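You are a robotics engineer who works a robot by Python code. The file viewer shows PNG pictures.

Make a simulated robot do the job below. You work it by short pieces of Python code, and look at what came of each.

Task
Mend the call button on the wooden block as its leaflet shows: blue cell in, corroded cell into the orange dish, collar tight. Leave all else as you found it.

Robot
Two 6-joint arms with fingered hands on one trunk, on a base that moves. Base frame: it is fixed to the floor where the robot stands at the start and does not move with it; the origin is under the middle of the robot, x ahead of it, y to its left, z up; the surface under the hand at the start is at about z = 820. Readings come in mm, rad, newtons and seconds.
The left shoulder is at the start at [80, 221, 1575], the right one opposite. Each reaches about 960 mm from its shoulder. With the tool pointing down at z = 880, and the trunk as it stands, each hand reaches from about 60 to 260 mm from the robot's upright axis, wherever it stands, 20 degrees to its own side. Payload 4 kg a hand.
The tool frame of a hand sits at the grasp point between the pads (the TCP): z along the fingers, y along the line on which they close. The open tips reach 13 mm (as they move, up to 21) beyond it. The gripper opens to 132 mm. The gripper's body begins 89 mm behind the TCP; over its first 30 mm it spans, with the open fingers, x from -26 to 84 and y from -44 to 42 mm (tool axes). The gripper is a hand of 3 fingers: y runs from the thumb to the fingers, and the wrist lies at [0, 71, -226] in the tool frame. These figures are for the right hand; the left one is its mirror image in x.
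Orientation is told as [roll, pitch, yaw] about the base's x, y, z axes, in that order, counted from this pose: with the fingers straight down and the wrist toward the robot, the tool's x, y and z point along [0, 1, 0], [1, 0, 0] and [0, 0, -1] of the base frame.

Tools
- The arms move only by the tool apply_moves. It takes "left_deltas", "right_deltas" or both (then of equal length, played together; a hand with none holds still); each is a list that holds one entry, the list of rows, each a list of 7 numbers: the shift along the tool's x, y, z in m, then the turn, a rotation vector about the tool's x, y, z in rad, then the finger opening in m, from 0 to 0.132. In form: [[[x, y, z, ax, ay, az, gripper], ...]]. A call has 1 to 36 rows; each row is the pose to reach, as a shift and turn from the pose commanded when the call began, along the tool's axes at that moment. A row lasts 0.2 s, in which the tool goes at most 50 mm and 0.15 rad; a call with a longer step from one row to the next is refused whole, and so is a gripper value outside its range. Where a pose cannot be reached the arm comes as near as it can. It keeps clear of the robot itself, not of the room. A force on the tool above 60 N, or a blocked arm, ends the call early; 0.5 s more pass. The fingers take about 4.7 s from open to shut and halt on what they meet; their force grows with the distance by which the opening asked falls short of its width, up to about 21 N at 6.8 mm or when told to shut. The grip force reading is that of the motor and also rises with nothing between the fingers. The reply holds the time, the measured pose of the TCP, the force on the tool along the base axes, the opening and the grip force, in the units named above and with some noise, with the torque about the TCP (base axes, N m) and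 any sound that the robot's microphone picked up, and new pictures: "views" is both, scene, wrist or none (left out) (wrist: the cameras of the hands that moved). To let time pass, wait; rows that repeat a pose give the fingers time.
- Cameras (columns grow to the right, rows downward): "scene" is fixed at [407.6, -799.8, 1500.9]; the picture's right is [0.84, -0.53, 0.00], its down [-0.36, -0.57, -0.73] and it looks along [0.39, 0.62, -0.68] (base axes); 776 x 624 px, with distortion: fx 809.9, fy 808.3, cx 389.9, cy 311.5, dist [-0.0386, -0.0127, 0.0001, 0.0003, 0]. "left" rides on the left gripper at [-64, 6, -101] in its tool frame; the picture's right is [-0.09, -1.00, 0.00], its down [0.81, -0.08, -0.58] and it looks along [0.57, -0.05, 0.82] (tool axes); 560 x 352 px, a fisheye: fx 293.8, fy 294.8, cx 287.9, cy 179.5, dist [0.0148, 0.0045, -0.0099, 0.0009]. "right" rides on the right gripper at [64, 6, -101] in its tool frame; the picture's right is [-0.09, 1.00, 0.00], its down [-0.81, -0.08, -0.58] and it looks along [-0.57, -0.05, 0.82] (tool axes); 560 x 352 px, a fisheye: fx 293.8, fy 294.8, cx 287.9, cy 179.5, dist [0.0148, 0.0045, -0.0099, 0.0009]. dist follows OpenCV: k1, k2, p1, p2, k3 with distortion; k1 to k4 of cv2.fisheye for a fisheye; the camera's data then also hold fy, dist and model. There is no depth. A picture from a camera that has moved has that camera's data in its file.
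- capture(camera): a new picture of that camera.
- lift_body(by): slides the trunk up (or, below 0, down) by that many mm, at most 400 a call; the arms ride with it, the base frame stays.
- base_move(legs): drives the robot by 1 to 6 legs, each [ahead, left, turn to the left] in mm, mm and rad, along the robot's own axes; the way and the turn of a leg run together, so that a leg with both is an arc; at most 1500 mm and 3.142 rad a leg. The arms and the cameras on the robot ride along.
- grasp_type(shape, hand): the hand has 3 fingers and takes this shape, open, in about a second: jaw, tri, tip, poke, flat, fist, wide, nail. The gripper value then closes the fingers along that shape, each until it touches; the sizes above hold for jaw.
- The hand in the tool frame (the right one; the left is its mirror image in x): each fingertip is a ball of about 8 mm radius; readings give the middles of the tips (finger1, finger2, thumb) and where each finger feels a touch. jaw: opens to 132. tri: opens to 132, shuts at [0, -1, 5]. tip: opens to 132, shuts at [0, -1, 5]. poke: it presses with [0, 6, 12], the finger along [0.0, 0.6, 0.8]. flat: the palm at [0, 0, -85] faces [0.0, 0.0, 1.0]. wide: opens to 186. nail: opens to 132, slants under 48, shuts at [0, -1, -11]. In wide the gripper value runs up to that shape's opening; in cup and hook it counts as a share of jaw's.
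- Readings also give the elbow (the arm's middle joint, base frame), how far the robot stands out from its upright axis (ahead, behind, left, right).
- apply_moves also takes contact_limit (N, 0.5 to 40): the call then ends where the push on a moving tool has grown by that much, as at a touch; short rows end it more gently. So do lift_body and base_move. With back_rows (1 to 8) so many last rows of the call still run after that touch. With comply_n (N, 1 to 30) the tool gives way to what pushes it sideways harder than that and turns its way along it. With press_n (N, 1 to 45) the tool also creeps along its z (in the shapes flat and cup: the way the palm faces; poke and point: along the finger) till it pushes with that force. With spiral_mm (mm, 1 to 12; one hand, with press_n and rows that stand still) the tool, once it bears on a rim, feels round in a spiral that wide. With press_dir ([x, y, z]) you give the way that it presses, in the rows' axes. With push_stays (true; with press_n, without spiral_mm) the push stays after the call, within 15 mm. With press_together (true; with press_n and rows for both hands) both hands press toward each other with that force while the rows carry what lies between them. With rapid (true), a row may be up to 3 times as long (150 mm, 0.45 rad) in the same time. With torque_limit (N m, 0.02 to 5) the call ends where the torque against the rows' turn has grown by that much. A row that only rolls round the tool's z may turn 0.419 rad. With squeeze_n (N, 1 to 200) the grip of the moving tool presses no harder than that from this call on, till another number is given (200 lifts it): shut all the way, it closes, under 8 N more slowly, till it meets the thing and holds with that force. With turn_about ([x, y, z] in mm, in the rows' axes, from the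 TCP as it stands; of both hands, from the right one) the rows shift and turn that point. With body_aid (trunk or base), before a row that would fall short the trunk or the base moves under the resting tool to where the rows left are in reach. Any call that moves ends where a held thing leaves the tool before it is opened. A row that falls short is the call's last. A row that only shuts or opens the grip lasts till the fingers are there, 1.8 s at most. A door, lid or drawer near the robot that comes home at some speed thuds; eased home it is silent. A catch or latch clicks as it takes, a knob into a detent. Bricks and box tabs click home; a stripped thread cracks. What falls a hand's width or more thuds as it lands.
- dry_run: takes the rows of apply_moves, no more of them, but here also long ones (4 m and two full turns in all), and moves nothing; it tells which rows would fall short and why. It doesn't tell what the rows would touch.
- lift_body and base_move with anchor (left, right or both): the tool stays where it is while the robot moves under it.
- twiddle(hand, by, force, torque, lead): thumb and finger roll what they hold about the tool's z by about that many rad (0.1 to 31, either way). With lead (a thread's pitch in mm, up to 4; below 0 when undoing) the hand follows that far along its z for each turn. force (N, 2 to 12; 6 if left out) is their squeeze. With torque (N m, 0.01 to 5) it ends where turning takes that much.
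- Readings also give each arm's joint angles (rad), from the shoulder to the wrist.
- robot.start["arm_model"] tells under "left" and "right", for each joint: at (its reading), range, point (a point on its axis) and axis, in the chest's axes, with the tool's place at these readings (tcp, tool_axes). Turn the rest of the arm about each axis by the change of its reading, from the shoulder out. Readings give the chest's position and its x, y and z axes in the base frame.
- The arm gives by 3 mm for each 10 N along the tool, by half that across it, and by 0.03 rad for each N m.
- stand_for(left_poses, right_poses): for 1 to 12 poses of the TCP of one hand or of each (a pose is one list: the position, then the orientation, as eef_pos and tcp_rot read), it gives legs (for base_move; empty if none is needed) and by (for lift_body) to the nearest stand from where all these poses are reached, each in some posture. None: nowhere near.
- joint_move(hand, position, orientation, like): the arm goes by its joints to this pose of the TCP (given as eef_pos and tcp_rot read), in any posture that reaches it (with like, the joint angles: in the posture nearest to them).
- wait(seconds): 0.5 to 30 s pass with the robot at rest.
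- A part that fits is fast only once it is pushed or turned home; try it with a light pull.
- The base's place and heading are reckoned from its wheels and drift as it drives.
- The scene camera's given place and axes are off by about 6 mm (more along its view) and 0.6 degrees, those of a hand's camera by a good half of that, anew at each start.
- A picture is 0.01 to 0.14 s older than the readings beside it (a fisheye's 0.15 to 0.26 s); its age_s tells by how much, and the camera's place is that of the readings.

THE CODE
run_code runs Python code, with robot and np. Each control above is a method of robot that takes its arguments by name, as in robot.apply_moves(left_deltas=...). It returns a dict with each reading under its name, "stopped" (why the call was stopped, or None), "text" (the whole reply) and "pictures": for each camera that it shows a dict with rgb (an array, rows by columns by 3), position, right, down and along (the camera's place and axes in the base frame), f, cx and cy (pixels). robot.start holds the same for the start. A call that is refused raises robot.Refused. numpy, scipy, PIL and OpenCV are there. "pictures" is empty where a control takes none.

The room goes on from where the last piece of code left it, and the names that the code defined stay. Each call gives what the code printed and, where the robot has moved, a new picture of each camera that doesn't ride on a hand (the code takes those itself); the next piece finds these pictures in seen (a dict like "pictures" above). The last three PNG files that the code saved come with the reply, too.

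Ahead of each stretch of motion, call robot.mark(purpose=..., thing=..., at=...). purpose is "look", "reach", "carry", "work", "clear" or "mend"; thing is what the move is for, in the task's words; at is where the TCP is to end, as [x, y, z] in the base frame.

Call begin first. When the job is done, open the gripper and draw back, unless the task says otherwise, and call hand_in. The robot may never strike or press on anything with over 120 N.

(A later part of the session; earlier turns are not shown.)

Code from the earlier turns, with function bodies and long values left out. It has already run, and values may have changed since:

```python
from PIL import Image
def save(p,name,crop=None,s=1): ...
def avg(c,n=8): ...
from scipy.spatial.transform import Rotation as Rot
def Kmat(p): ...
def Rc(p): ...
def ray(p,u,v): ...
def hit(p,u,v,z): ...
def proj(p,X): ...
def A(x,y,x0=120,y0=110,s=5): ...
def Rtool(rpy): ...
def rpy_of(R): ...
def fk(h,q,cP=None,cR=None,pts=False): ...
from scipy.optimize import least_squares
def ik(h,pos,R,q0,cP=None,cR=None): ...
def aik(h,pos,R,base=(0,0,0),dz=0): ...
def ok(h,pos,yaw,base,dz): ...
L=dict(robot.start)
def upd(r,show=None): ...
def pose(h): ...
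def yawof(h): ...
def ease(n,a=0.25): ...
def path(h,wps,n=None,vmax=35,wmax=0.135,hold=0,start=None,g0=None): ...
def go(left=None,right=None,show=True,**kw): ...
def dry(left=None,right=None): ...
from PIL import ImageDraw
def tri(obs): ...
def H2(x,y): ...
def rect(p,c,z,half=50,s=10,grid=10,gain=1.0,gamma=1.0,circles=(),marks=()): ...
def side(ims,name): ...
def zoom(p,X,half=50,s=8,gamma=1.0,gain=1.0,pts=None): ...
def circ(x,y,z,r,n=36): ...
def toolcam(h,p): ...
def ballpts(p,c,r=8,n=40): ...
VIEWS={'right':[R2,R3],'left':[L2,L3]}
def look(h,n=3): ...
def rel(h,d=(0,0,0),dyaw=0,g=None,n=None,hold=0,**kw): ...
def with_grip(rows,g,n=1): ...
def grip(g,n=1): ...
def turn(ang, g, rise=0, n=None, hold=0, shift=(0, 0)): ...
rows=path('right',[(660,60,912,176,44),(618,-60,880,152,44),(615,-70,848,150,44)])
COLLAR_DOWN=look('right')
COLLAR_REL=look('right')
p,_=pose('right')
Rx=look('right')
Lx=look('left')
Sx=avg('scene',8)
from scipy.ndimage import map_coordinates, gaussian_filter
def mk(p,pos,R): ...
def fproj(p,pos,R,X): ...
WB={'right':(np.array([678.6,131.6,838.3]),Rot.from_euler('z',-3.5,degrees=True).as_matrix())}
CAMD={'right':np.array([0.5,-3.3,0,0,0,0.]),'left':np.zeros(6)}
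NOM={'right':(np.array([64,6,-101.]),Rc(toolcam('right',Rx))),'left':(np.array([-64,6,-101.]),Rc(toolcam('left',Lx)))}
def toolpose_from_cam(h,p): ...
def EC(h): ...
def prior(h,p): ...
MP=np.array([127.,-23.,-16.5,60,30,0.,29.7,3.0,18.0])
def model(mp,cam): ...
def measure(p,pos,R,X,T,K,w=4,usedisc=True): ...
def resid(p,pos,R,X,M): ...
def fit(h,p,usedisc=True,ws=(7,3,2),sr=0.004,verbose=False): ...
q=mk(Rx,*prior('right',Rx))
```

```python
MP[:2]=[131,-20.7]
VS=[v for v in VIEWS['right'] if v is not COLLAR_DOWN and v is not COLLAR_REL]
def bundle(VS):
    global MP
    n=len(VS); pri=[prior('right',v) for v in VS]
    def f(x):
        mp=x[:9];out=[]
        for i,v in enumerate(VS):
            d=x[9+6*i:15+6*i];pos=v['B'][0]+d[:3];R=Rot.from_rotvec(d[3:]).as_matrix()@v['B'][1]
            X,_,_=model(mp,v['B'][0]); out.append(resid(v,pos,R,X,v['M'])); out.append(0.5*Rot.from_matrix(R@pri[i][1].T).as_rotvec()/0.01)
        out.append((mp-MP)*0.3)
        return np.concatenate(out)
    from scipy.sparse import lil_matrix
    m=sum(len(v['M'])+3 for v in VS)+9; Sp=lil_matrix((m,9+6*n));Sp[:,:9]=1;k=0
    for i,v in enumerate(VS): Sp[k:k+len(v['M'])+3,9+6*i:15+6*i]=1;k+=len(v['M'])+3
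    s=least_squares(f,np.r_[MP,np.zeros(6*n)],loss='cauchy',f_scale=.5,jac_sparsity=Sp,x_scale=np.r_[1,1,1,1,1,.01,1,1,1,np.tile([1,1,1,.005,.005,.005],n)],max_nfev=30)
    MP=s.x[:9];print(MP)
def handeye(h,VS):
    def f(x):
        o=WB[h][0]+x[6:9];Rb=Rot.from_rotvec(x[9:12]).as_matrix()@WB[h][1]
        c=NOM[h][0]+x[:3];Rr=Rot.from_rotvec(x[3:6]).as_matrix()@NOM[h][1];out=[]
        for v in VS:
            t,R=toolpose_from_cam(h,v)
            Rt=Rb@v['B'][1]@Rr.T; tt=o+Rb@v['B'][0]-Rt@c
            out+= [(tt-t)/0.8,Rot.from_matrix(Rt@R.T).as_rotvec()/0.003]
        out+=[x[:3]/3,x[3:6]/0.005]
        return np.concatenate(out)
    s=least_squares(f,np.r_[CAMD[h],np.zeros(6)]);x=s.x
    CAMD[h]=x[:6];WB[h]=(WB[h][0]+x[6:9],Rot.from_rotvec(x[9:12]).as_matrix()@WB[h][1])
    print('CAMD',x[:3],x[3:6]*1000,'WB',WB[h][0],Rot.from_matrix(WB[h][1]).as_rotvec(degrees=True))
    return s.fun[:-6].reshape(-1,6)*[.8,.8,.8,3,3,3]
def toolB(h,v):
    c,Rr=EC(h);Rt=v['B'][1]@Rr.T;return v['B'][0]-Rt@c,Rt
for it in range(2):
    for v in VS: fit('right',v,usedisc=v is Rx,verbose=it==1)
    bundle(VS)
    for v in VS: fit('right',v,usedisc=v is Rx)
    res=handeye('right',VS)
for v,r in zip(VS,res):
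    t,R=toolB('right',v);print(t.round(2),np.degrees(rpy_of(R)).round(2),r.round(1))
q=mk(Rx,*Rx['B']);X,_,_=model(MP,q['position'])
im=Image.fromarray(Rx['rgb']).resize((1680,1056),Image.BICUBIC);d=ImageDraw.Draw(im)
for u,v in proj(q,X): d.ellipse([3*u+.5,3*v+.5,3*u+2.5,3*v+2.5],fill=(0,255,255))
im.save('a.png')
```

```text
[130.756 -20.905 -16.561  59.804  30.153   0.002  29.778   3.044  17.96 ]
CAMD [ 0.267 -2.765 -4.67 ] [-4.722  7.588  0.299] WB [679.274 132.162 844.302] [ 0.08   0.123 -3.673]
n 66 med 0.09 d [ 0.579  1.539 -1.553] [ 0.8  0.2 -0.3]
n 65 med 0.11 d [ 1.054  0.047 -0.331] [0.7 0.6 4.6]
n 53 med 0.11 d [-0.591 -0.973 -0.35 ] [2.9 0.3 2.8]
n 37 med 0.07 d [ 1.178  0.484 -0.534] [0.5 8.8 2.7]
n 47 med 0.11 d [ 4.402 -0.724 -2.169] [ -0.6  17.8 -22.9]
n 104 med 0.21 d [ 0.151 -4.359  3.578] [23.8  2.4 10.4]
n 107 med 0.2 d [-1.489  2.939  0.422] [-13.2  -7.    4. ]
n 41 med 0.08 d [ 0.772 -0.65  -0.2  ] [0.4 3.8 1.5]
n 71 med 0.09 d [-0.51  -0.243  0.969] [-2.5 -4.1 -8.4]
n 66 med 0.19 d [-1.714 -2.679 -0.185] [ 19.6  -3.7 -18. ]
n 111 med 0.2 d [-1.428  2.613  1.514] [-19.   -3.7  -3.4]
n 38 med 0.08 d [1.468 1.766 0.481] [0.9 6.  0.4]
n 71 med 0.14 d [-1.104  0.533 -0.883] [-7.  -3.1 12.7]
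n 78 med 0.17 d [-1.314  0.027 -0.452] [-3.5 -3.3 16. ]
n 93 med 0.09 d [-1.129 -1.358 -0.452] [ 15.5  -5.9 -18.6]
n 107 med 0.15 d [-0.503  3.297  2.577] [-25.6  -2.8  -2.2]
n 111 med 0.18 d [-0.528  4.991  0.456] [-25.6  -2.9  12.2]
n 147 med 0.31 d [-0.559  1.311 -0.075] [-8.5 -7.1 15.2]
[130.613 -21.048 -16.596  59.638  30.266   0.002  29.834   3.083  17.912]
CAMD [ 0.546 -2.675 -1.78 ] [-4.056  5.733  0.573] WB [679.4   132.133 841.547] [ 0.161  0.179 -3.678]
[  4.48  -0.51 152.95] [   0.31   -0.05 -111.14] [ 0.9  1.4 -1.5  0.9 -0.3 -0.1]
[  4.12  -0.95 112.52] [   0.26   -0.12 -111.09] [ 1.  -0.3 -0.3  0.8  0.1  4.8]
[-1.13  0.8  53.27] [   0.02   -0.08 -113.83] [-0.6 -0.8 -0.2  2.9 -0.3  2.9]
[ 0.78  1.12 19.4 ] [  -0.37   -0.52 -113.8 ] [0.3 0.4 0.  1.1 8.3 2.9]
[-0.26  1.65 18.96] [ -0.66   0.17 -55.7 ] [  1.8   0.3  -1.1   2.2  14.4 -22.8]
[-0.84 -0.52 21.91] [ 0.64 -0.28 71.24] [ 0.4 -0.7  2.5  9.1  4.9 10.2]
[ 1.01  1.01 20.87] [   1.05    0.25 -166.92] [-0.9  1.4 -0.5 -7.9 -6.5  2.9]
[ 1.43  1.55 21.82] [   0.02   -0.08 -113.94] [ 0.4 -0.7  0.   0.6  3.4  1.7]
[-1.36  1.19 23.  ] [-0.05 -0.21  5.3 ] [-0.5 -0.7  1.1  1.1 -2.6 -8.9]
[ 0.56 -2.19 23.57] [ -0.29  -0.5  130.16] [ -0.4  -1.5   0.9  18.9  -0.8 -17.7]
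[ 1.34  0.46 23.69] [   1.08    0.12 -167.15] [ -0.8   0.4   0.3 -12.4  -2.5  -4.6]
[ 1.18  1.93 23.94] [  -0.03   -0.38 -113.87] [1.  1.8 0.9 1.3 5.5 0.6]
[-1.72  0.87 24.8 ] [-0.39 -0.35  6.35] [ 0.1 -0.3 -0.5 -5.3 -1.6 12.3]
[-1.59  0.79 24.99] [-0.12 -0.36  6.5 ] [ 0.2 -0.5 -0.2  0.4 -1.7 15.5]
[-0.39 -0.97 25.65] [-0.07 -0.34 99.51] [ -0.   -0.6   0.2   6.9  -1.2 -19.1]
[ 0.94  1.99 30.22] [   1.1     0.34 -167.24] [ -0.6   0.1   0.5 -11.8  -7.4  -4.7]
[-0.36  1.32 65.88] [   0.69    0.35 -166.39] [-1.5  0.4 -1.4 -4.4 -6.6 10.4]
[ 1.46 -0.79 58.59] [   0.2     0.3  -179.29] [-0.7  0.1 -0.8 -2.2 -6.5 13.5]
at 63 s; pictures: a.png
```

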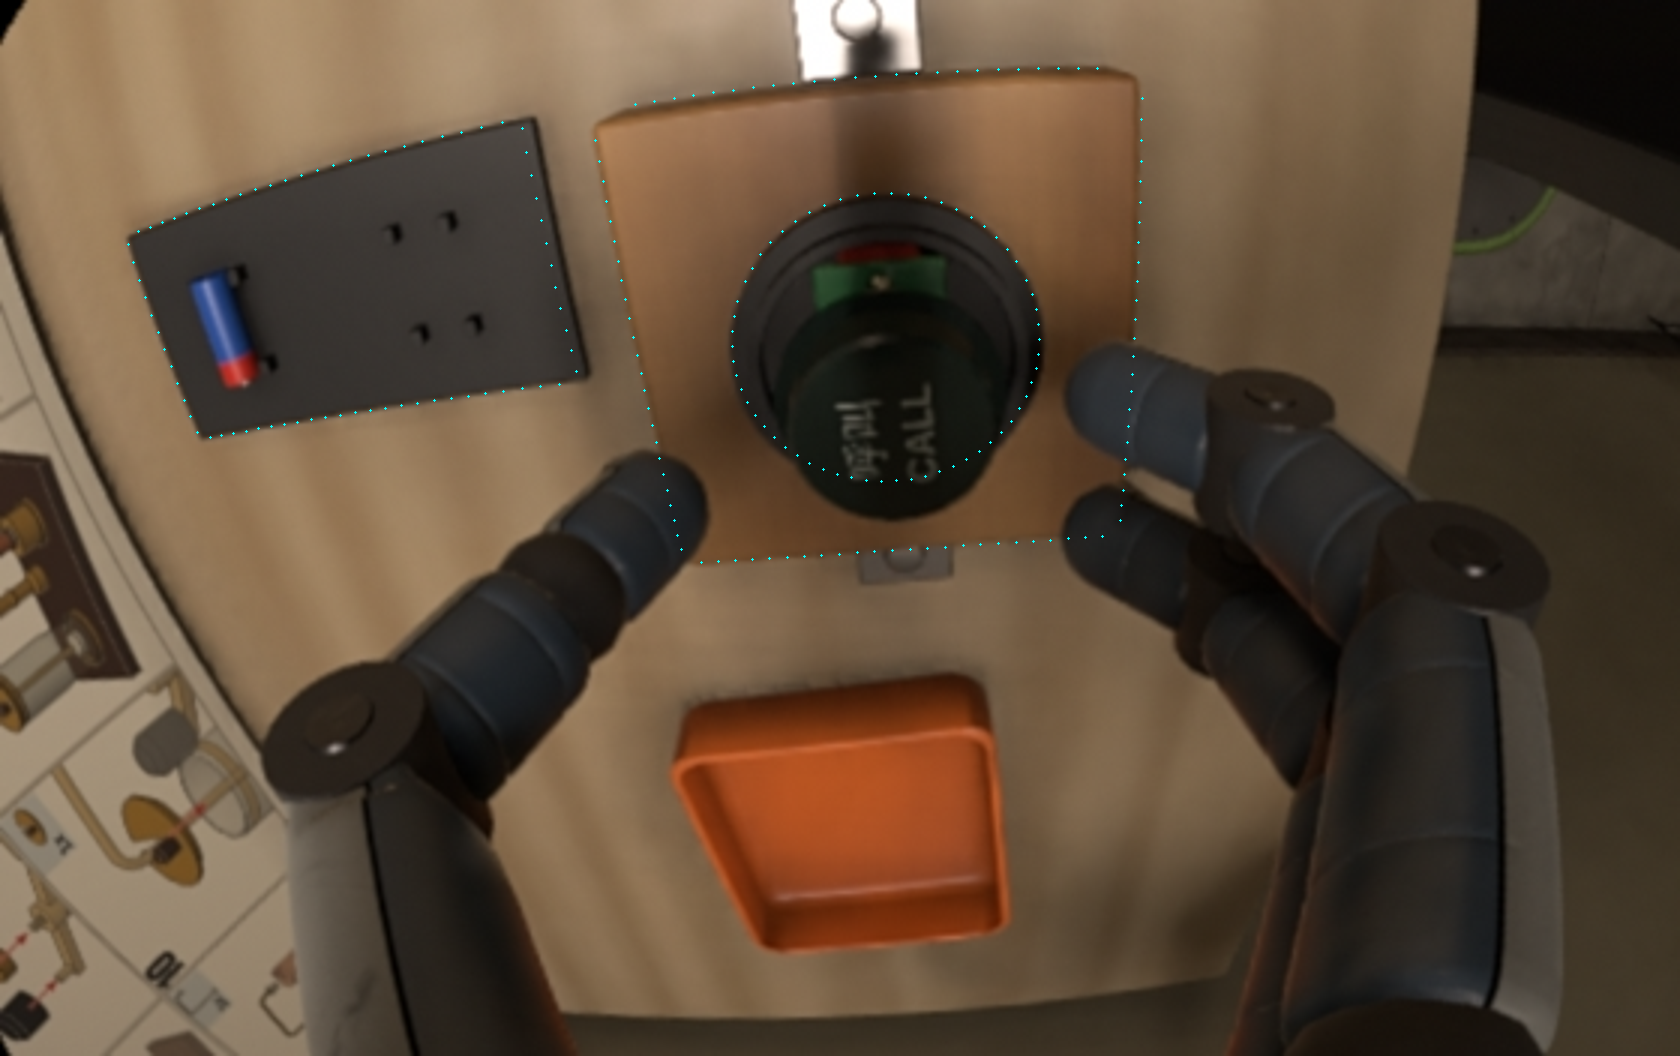

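```python
def model(mp,cam):
    X=[];T=[];K=[]
    t=np.linspace(-46,46,24); hb=mp[9]
    for n in np.array([[1,0],[-1,0],[0,1],[0,-1.]]):
        e=np.array([-n[1],n[0]]); out=cam[:2]@n>50
        X.append(np.c_[hb*n+t[:,None]*e,np.full(24,-mp[8] if out else -0.3)]);T.append(np.tile([*n,0],(24,1)))
        K.append(np.where(((abs(n[1])>0)&(np.abs(t)<22))|(abs(cam[:2]@n-54)<6),3,0))
    c,s=np.cos(mp[5]),np.sin(mp[5]);Rm=np.array([[c,-s],[s,c]])
    for n0,d,l,m,d0 in(([1,0],mp[3],mp[4],12,60),([-1,0],mp[3],mp[4],12,60),([0,1],mp[4],mp[3],24,30),([0,-1],mp[4],mp[3],24,30)):
        n=Rm@np.array(n0,float);e=np.array([-n[1],n[0]]); out=(cam[:2]-[130,-21])@np.array(n0)>d0
        a=np.linspace(-.93,.93,m)[:,None]
        X.append(np.c_[mp[:2]+d*n+a*l*e,np.full(m,-mp[8] if out else mp[2])]);T.append(np.tile([*n,0],(m,1)));K.append(np.full(m,1))
    a=np.arange(60)*2*np.pi/60;n=np.c_[np.cos(a),np.sin(a)];out=n@cam[:2]>29.7
    X.append(np.c_[mp[6]*n,np.where(out,0,mp[7])]);T.append(np.c_[n,0*a]);K.append(np.full(60,2))
    return np.vstack(X),np.vstack(T),np.concatenate(K)
MP=np.array([129.5,-21,-16.5,60.5,30.2,0,29.8,3,18,50.])
MP0=np.array([130,-21,-16.5,60,30,0,30,3,18,50.]);MS=np.array([10,10,5,5,5,.1,2,1,4,2])
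CAM0={'right':np.zeros(6),'left':np.zeros(6)}
def joint(h,VS,freeM=True,its=6,sr=0.003,sp=0.8):
    global MP
    n=len(VS);nm=len(MP)
    def rv(v,g,d):
        pos=v['B'][0]+d[:3];R=Rot.from_rotvec(d[3:]).as_matrix()@v['B'][1]
        X,_,_=model(g[:nm],v['B'][0]);x=g[nm:]
        o=WB[h][0]+x[6:9];Rb=Rot.from_rotvec(x[9:12]).as_matrix()@WB[h][1]
        c=NOM[h][0]+x[:3];Rr=Rot.from_rotvec(x[3:6]).as_matrix()@NOM[h][1]
        t,Rw=toolpose_from_cam(h,v);Rt=Rb@R@Rr.T;tt=o+Rb@pos-Rt@c
        return np.r_[resid(v,pos,R,X,v['M'])/0.5,(tt-t)/sp,Rot.from_matrix(Rt@Rw.T).as_rotvec()/sr]
    for it in range(its):
        g=np.r_[MP,CAMD[h],np.zeros(6)];ng=len(g);N=ng+6*n;Hh=np.zeros((N,N));b=np.zeros(N);RES=[]
        for i,v in enumerate(VS):
            r=rv(v,g,np.zeros(6));RES.append(r)
            J=np.array([(rv(v,g+1e-5*e,np.zeros(6))-r)/1e-5 for e in np.eye(ng)]+[(rv(v,g,1e-5*e)-r)/1e-5 for e in np.eye(6)]).T
            w=1/(1+(r/1.5)**2);w[-6:]=1;ix=np.r_[np.arange(ng),ng+6*i+np.arange(6)]
            Hh[np.ix_(ix,ix)]+=J.T@(J*w[:,None]);b[ix]+=J.T@(w*r)
        sg=np.r_[MS if freeM else MS*1e-5,3,3,3,.005,.005,.005,100,100,100,.005,.005,1];g0=np.r_[MP0 if freeM else MP,CAM0[h],np.zeros(6)]
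        Hh[:ng,:ng]+=np.diag(1/sg**2);b[:ng]+=(g-g0)/sg**2
        dx=-np.linalg.solve(Hh,b);g+=dx[:ng];MP=g[:nm];x=g[nm:];CAMD[h]=x[:6];WB[h]=(WB[h][0]+x[6:9],Rot.from_rotvec(x[9:12]).as_matrix()@WB[h][1])
        for i,v in enumerate(VS):
            d=dx[ng+6*i:ng+6*i+6];v['B']=(v['B'][0]+d[:3],Rot.from_rotvec(d[3:]).as_matrix()@v['B'][1])
    print('MP',MP,'\nCAMD',x[:3],x[3:6]*1000,'WB',WB[h][0],Rot.from_matrix(WB[h][1]).as_rotvec(degrees=True))
    return RES
CAMD['right']=np.array([0.5,-3,0,0,0,0.]);WB['right']=(np.array([679.2,132,839.5]),Rot.from_euler('z',-3.6,degrees=True).as_matrix())
for v in VS: v['B']=prior('right',v)
for w in(6,3,2):
    for v in VS:
        X,T,K=model(MP,v['B'][0]);v['M']=measure(v,*v['B'],X,T,K,w,v is Rx)
    RES=joint('right',VS,its=4)
for v,r in zip(VS,RES):
    t,R=toolB('right',v);print(t.round(2),np.degrees(rpy_of(R)).round(2),len(r)-6,np.median(np.abs(r[:-6])*.5).round(2),(r[-6:]*[.8,.8,.8,3,3,3]).round(1),'axis in tool',(R.T@(np.array([0,0,t[2]-4])-t))[:2].round(2))
```

```text
MP [127.898 -22.82  -16.202  60.757  30.254  -0.009  30.041   5.918  18.044  50.313] 
CAMD [ 0.493 -2.781  0.167] [-3.216  7.626  0.625] WB [679.442 132.573 838.649] [-0.071  0.089 -3.28 ]
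MP [128.015 -22.877 -16.265  60.814  30.285  -0.009  30.163   6.415  18.164  50.369] 
CAMD [ 0.622 -2.691  0.149] [-2.702  7.611  0.61 ] WB [679.449 132.584 838.492] [-0.128  0.074 -3.272]
MP [128.019 -22.919 -16.27   60.809  30.284  -0.009  30.178   6.334  18.256  50.382] 
CAMD [ 0.73  -2.682  0.174] [-2.56   6.999  0.636] WB [679.464 132.603 838.524] [-0.131  0.086 -3.267]
[  4.38  -2.41 157.37] [   0.17    0.34 -111.4 ] 76 0.17 [ 0.5  0.8 -0.1  2.9 -2.4  2.6] axis in tool [-4.97 -0.63]
[  3.93  -2.27 116.51] [   0.21    0.2  -111.37] 76 0.2 [ 0.6 -0.6  0.7  1.1 -2.9  7. ] axis in tool [-4.5  -0.67]
[-0.98  0.05 56.8 ] [  -0.08    0.12 -114.12] 40 0.19 [-0.6 -0.9  0.3  1.6 -1.8  5.1] axis in tool [ 0.92 -0.35]
[ 0.48  0.85 22.09] [  -0.21   -0.14 -114.08] 21 0.26 [ 0.   0.7 -0.3  0.6  1.2  5.3] axis in tool [-0.08  0.96]
[-0.88  1.3  22.69] [  0.22  -0.31 -55.54] 40 0.13 [  1.2   0.5  -0.4  -2.1  -4.7 -12.8] axis in tool [-0.03  1.54]
[-0.89 -1.16 23.31] [ 0.33 -0.07 70.79] 103 0.05 [ 0.4 -0.8  0.9 -1.4  0.   9.4] axis in tool [-0.48  1.39]
[ 1.23  0.01 23.87] [   0.14   -0.07 -167.39] 120 0.05 [-0.7  0.9 -0.5  1.8  0.2  1.8] axis in tool [-0.26  1.19]
[ 1.27  1.27 24.46] [   0.02    0.2  -114.21] 25 0.21 [ 0.2 -0.4 -0.3 -0.2 -0.4  4.1] axis in tool [-0.64  1.69]
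[-1.26  0.74 25.89] [ 0.15 -0.04  4.6 ] 75 0.07 [ -0.4  -0.6   1.   -0.8  -1.  -14. ] axis in tool [-0.85  1.19]
[ 0.65 -2.08 25.97] [  0.37  -0.08 129.87] 55 0.31 [ -0.3  -0.8   0.3   1.    2.5 -15.4] axis in tool [-0.86  2.01]
[ 1.54 -0.68 26.68] [   0.06   -0.15 -167.62] 122 0.05 [-0.6 -0.1  0.3 -0.6  3.6 -5.6] axis in tool [-1.    1.35]
[ 0.95  1.58 26.57] [   0.04    0.   -114.12] 22 0.12 [ 0.8  2.   0.5  1.5 -0.2  3.4] axis in tool [-0.22  1.83]
[-1.48  0.29 27.95] [ 0.16 -0.14  5.59] 79 0.09 [ 0.4 -0.3 -0.4 -1.1  1.   6.1] axis in tool [-0.44  1.43]
[-1.55  0.49 27.81] [-0.01 -0.18  5.73] 83 0.07 [ 0.2 -0.2 -0.4 -3.1  0.2  9.4] axis in tool [-0.64  1.49]
[-0.33 -1.27 28.77] [ 0.24 -0.27 99.03] 97 0.11 [  0.   -0.3   0.3  -0.2   2.4 -20.4] axis in tool [-0.55  1.19]
[ 1.19  0.85 33.22] [   0.16    0.02 -167.71] 117 0.04 [-0.4 -0.4  0.4 -1.6 -0.7 -5.7] axis in tool [0.56 1.35]
[ 0.18  0.24 68.83] [   0.07   -0.1  -166.88] 122 0.05 [-1.   0.1 -1.4 -0.1  1.5  9. ] axis in tool [0.19 0.22]
[ 1.85 -1.53 61.64] [  -0.26   -0.23 -179.86] 167 0.08 [-0.4  0.1 -0.8  1.1  0.8 10.7] axis in tool [-1.52  1.83]
at 63 s; pictures: none, as the robot has not moved
```

```python
import time
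def look(h,n=3):
    robot.capture(camera=h); time.sleep(0.4); robot.capture(camera=h)
    p=avg(h,n); p['eef']=np.array(L[h+'_eef_pos']); p['rot']=np.array(L[h+'_tcp_rot']); p['tips']=np.array(L[h+'_fingertips']); p['t']=L['t']; p['q']=L[h+'_joint angles']; VIEWS[h].append(p); return p
def locate(h,v=None,usedisc=False,**kw):
    v=look(h) if v is None else v
    q=fit(h,v,usedisc=usedisc,sr=np.array([.003,.003,.01]),verbose=True,**kw); t,R=toolB(h,v)
    print(h,'tool in block',t.round(2),np.degrees(rpy_of(R)).round(2)); return v,q,t,R
v,q,t,R=locate('right',Rx)
v,q,t,R=locate('right')
side([rect(q,(0,0),39,30,12,5,gamma=.6,circles=[(0,0,17)]),rect(q,(0,0),17,30,12,5,gamma=.6)],'a.png')
```

```text
n 122 med 0.05 d [ 0.499  0.192 -0.694] [-0.3  1.5 10.9]
right tool in block [ 1.89 -1.41 61.7 ] [  -0.18   -0.26 -179.85]
n 123 med 0.05 d [ 0.499  0.198 -0.692] [-0.4  1.5 10.9]
right tool in block [ 1.9  -1.41 61.7 ] [  -0.18   -0.26 -179.85]
at 63 s; pictures: a.png
```

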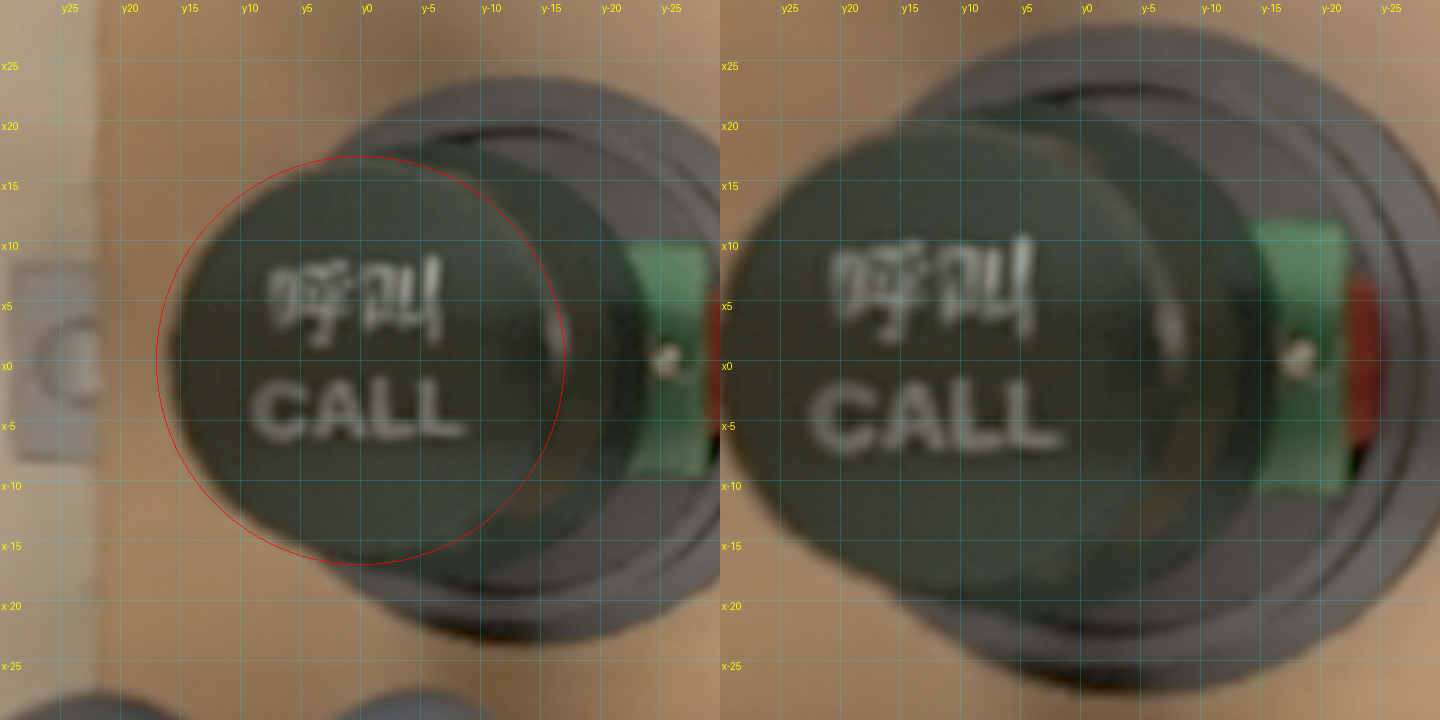

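```python
def toB(h,t,target): return WB[h][1]@(np.array(target,float)-t)
rows=rel('right',toB('right',t,(1.3,0,36)),g=38,n=6)
go(right=rows)
v,q,t,R=locate('right')
go(right=(rel('right',toB('right',t,(1.3,0,36)),n=2) if np.linalg.norm(t[:2]-[1.3,0])>0.8 else [])+grip(15,2),squeeze_n=6)
CAP_ON,q,t,R=locate('right');Lx=look('left')
print(L['right_fingertips'])
side([zoom(q,(0,0,28),90,4,gamma=.6),zoom(Lx,(680,133,865),40,9,gamma=.6)],'l.png')
```

```text
right pos [679.6, 131.2, 876.0] rot [-0.006, -0.002, 3.076] F [-0.6, -0.4, -0.1] T [-0.01, 0.01, 0.03] gap 38.1 gf 0.2
  t 64.8 stopped: None | right joints allow a turn about the tool's z of: [5.411, -0.524]
n 119 med 0.05 d [1.613 0.359 0.69 ] [ 1.   3.4 10.8]
right tool in block [ 1.77 -0.24 38.23] [  -0.48   -0.18 -179.86]
right pos [679.5, 131.2, 875.9] rot [-0.006, -0.002, 3.076] F [0.6, -0.2, 0.0] T [-0.04, 0.0, 0.02] gap 28.5 gf 5.8
  t 66.0 stopped: None | left_mean force: [-0.05, -0.21, 0.21] | right_mean force: [0.12, 0.14, 0.55] | right_touch: [[8.0, 16.6, 5.9], [-8.1, 16.7, 5.7], [-1.4, -15.7, 3.9]] | right joints allow a turn about the tool's z of: [5.411, -0.524]
n 115 med 0.06 d [ 1.308  0.42  -0.422] [ 1.1  3.5 10.8]
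right tool in block [ 1.44 -0.15 37.04] [  -0.49   -0.19 -179.85]
[[11.7, 22.3, 5.5], [-12.3, 21.3, 5.5], [-0.3, -22.3, 4.1]]
at 66 s; pictures: scene, l.png
```

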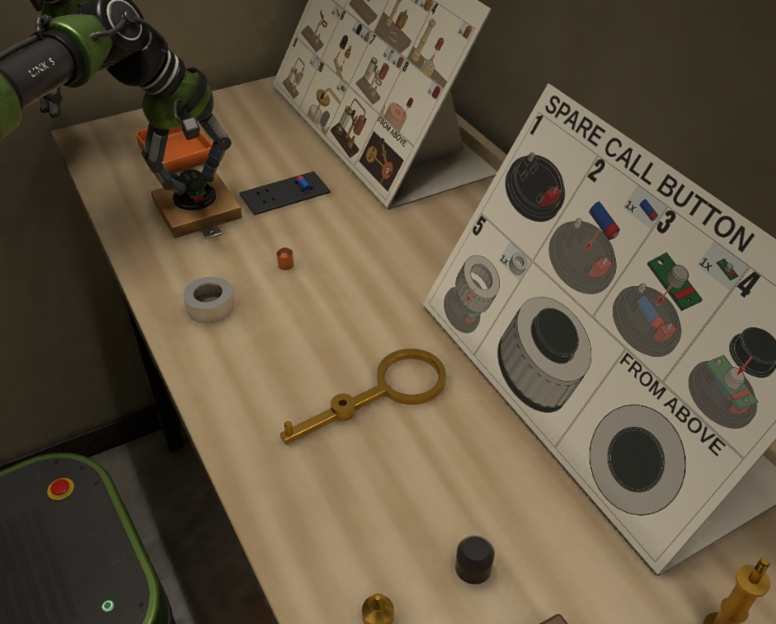

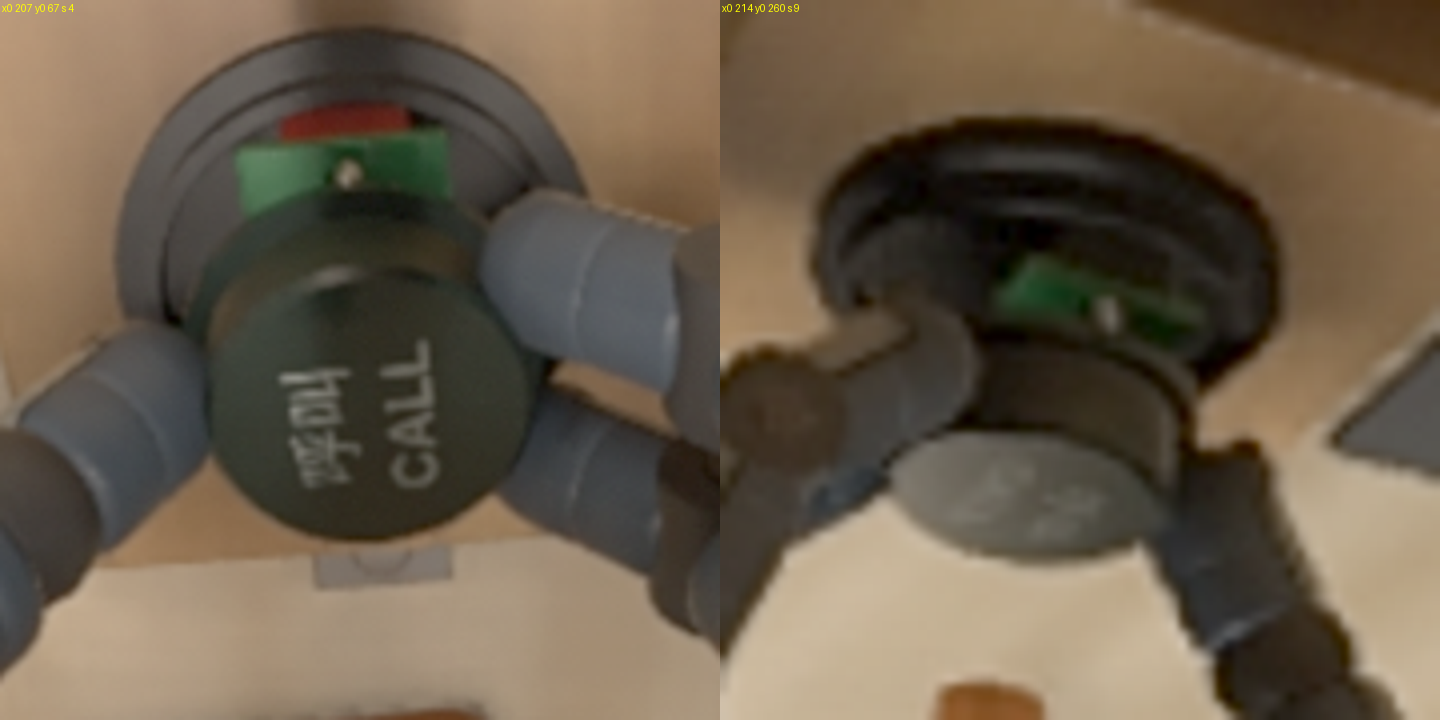

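```python
robot.mark(purpose="carry",thing="cap of the call button",at=[622,18,836])
go(right=rel('right',(0,0,22),n=7,hold=1),contact_limit=5)
CAP_UP,q,t,R=locate('right');Lx=look('left')
Sx=avg('scene',6)
side([zoom(q,(0,0,35),90,4,gamma=.6),zoom(Lx,(680,133,868),40,9,gamma=.6)],'l.png')
zoom(Sx,(193,185),36,10,gamma=.6).save('s.png')
```

```text
right pos [679.9, 132.5, 896.5] rot [-0.006, -0.002, 3.076] F [0.4, 0.4, 0.0] T [-0.03, -0.01, 0.01] gap 28.3 gf 5.8
  t 68.0 stopped: None | right_touch: [[8.3, 17.0, 6.6], [-7.6, 16.5, 5.1], [-1.6, -15.8, 4.9]] | right joints allow a turn about the tool's z of: [1.745, -0.524]
n 112 med 0.04 d [1.491 0.301 0.121] [ 0.6 -0.3 13.1]
right tool in block [ 1.61  0.59 57.97] [  -0.39   -0.08 -179.83]
at 68 s; pictures: scene, l.png, s.png
```

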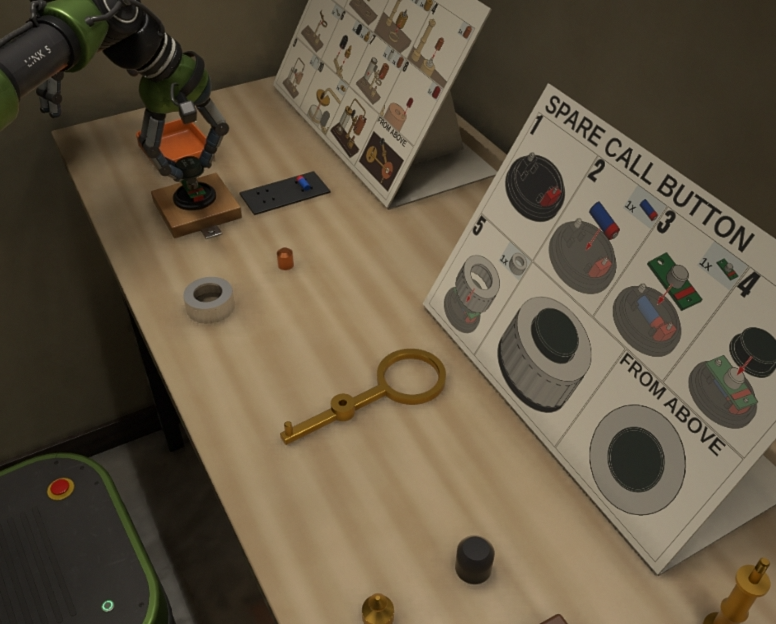

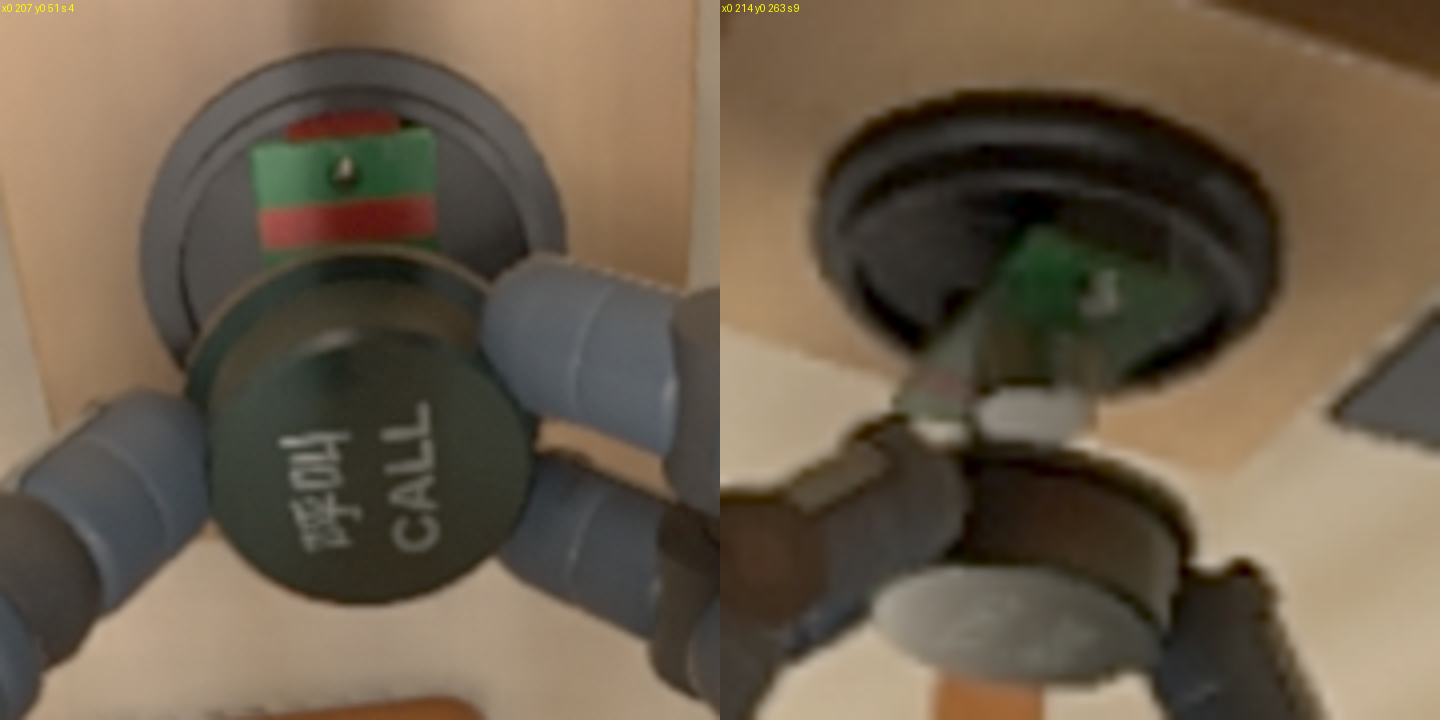

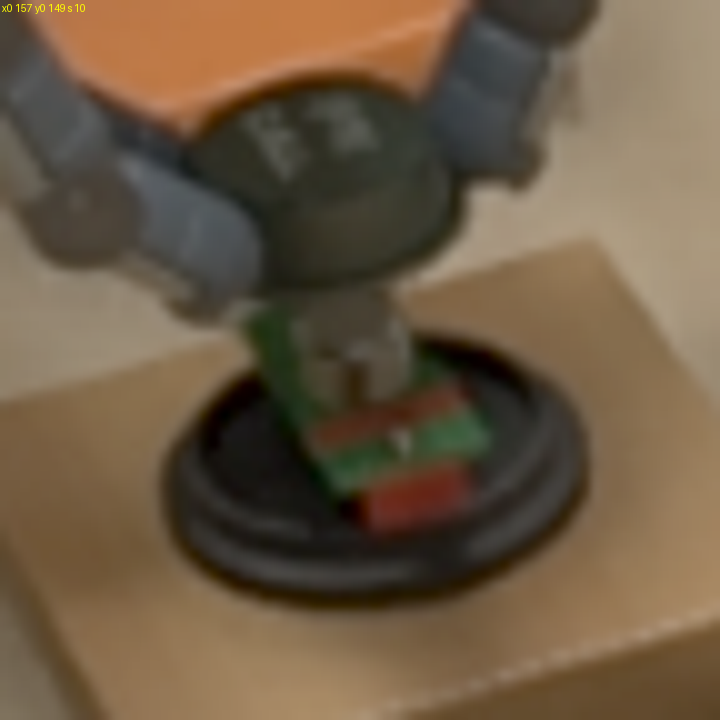

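```python
go(right=path('right',[(660,80,900,176.3,15),(624,25,865,176.3,15),(622,20,843,176.3,15)]))
go(right=rel('right',(0,0,-15),n=8),contact_limit=1.5)
CAP_DOWN=look('right')
side([zoom(CAP_UP,(298,160),90,4,gamma=.6),zoom(CAP_DOWN,(298,160),90,4,gamma=.6)],'l.png')
Sx=avg('scene',6)
zoom(Sx,(622,30,835),45,8,gamma=.6).save('s.png')
```

```text
right pos [623.0, 20.3, 845.1] rot [0.003, 0.003, 3.078] F [0.3, -0.1, -0.2] T [0.0, 0.01, 0.0] gap 28.3 gf 6.5
  t 69.7 stopped: None | right_touch: [[7.4, 17.2, 6.5], [-7.6, 17.0, 6.3], [-1.2, -16.0, 5.1]] | right joints allow a turn about the tool's z of: [2.094, -0.349]
right pos [622.4, 20.9, 835.3] rot [0.003, -0.001, 3.077] F [-0.8, -0.6, 0.0] T [-0.02, 0.04, -0.04] gap 28.4 gf 5.7
  t 71.6 stopped: stopped in row 7 (right hand): the force on the tool changed by as much as was asked; the commanded pose now lies on the row's line, as far along as the tool got | right_touch: [[7.6, 16.9, 5.7], [-7.3, 16.5, 5.5], [-1.6, -15.6, 5.6]] | right joints allow a turn about the tool's z of: [2.269, -0.349] | stopped in row 7 (right hand): the force on the tool changed by as much as was asked; the commanded pose now lies on the row's line, as far along as the tool got
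at 72 s; pictures: scene, l.png, s.png
```

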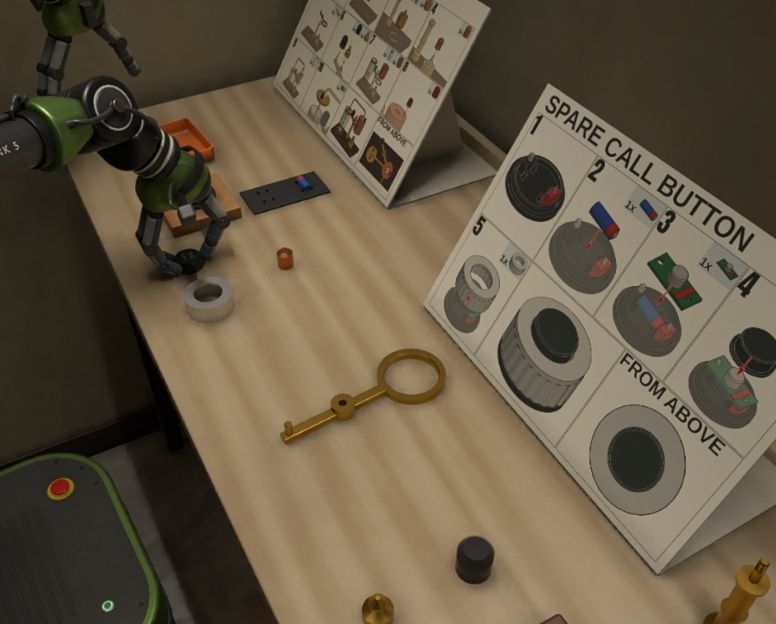

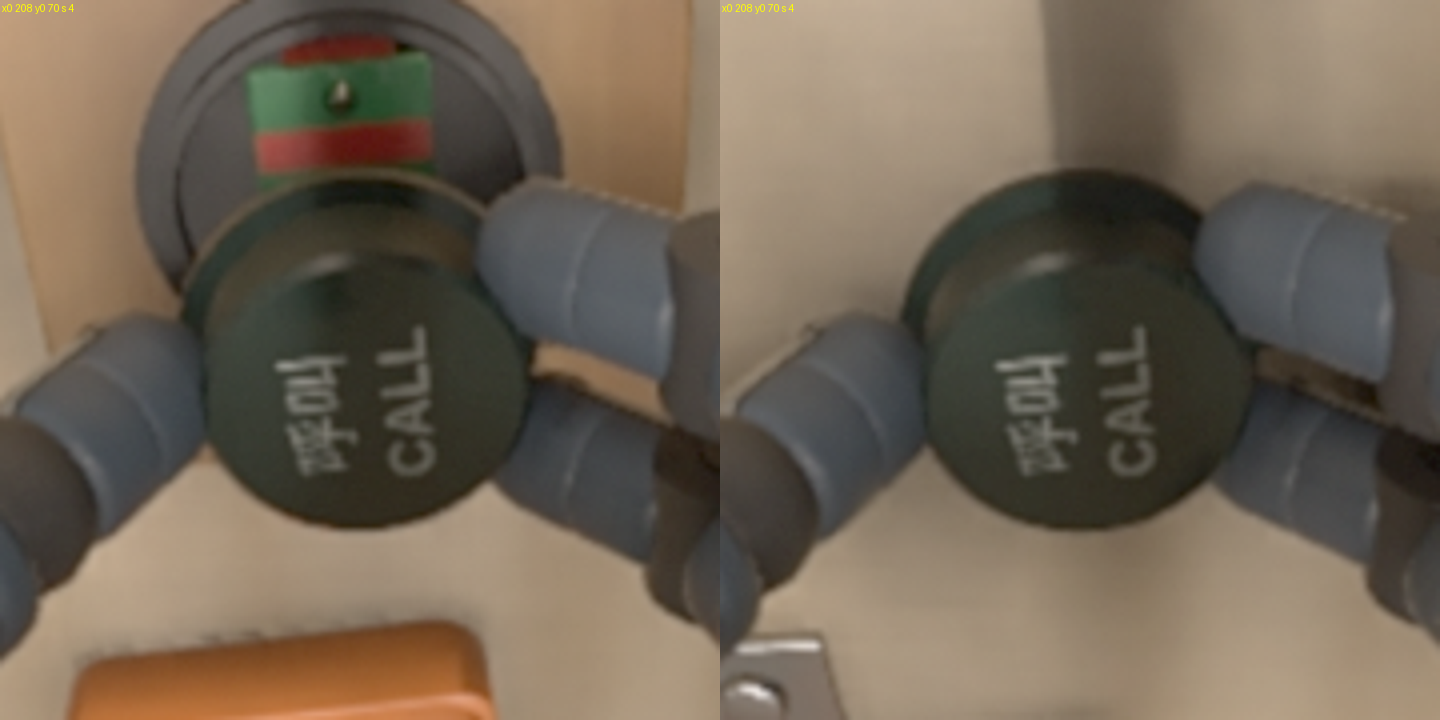

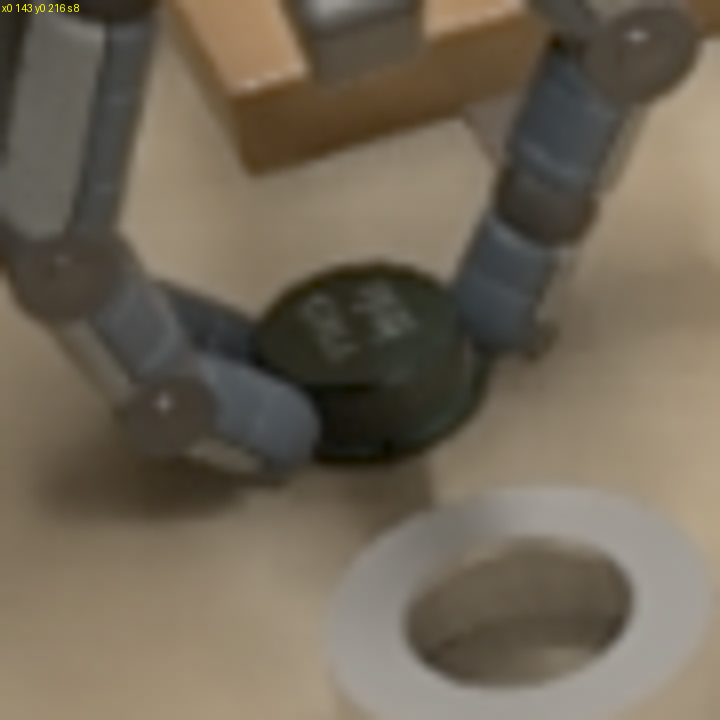

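```python
robot.mark(purpose="clear",thing="cap of the call button",at=[622,20,860])
go(right=grip(42))
CAP_REL=look('right')
robot.mark(purpose="reach",thing="board of the call button",at=[679,132,860])
p,_=pose('right')
go(right=path('right',[(p[0],p[1],858,176.3,42),(650,75,895,176.3,38),(678.5,132,886,176.2,34)],hold=2))
BOARD0,q,t,R=locate('right');Lx=look('left')
side([zoom(CAP_DOWN,(298,160),90,4,gamma=.6),zoom(CAP_REL,(298,160),90,4,gamma=.6)],'l.png')
side([zoom(q,(0,0,15),72,5,gamma=.6),rect(q,(0,0),17,30,12,5,gamma=.6)],'a.png')
SB=avg('scene',10)
side([zoom(SB,(195,192),30,12,gamma=.6),zoom(Lx,(680,133,858),30,12,gamma=.6)],'s.png')
```

```text
right pos [622.0, 20.8, 835.6] rot [0.003, 0.001, 3.077] F [-0.9, -0.2, -0.6] T [-0.02, -0.03, 0.02] gap 41.4 gf 0.1
  t 72.8 stopped: None | left_mean force: [-0.12, -0.08, 0.01] | right_mean force: [0.15, 0.22, 0.01] | right joints allow a turn about the tool's z of: [2.269, -0.349]
right pos [679.1, 132.4, 886.8] rot [-0.005, -0.003, 3.078] F [0.2, 0.0, -0.1] T [0.02, 0.03, 0.01] gap 34.5 gf 0.1
  t 74.9 stopped: None | left_mean force: [0.16, 0.3, -0.12] | right_mean force: [0.33, 0.16, 0.03] | right joints allow a turn about the tool's z of: [1.92, -0.524]
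n 114 med 0.05 d [1.391 0.793 0.388] [ 1.3  1.9 11. ]
right tool in block [ 0.33 -0.98 48.86] [  -0.43   -0.24 -179.8 ]
at 75 s; pictures: scene, l.png, a.png, s.png
```

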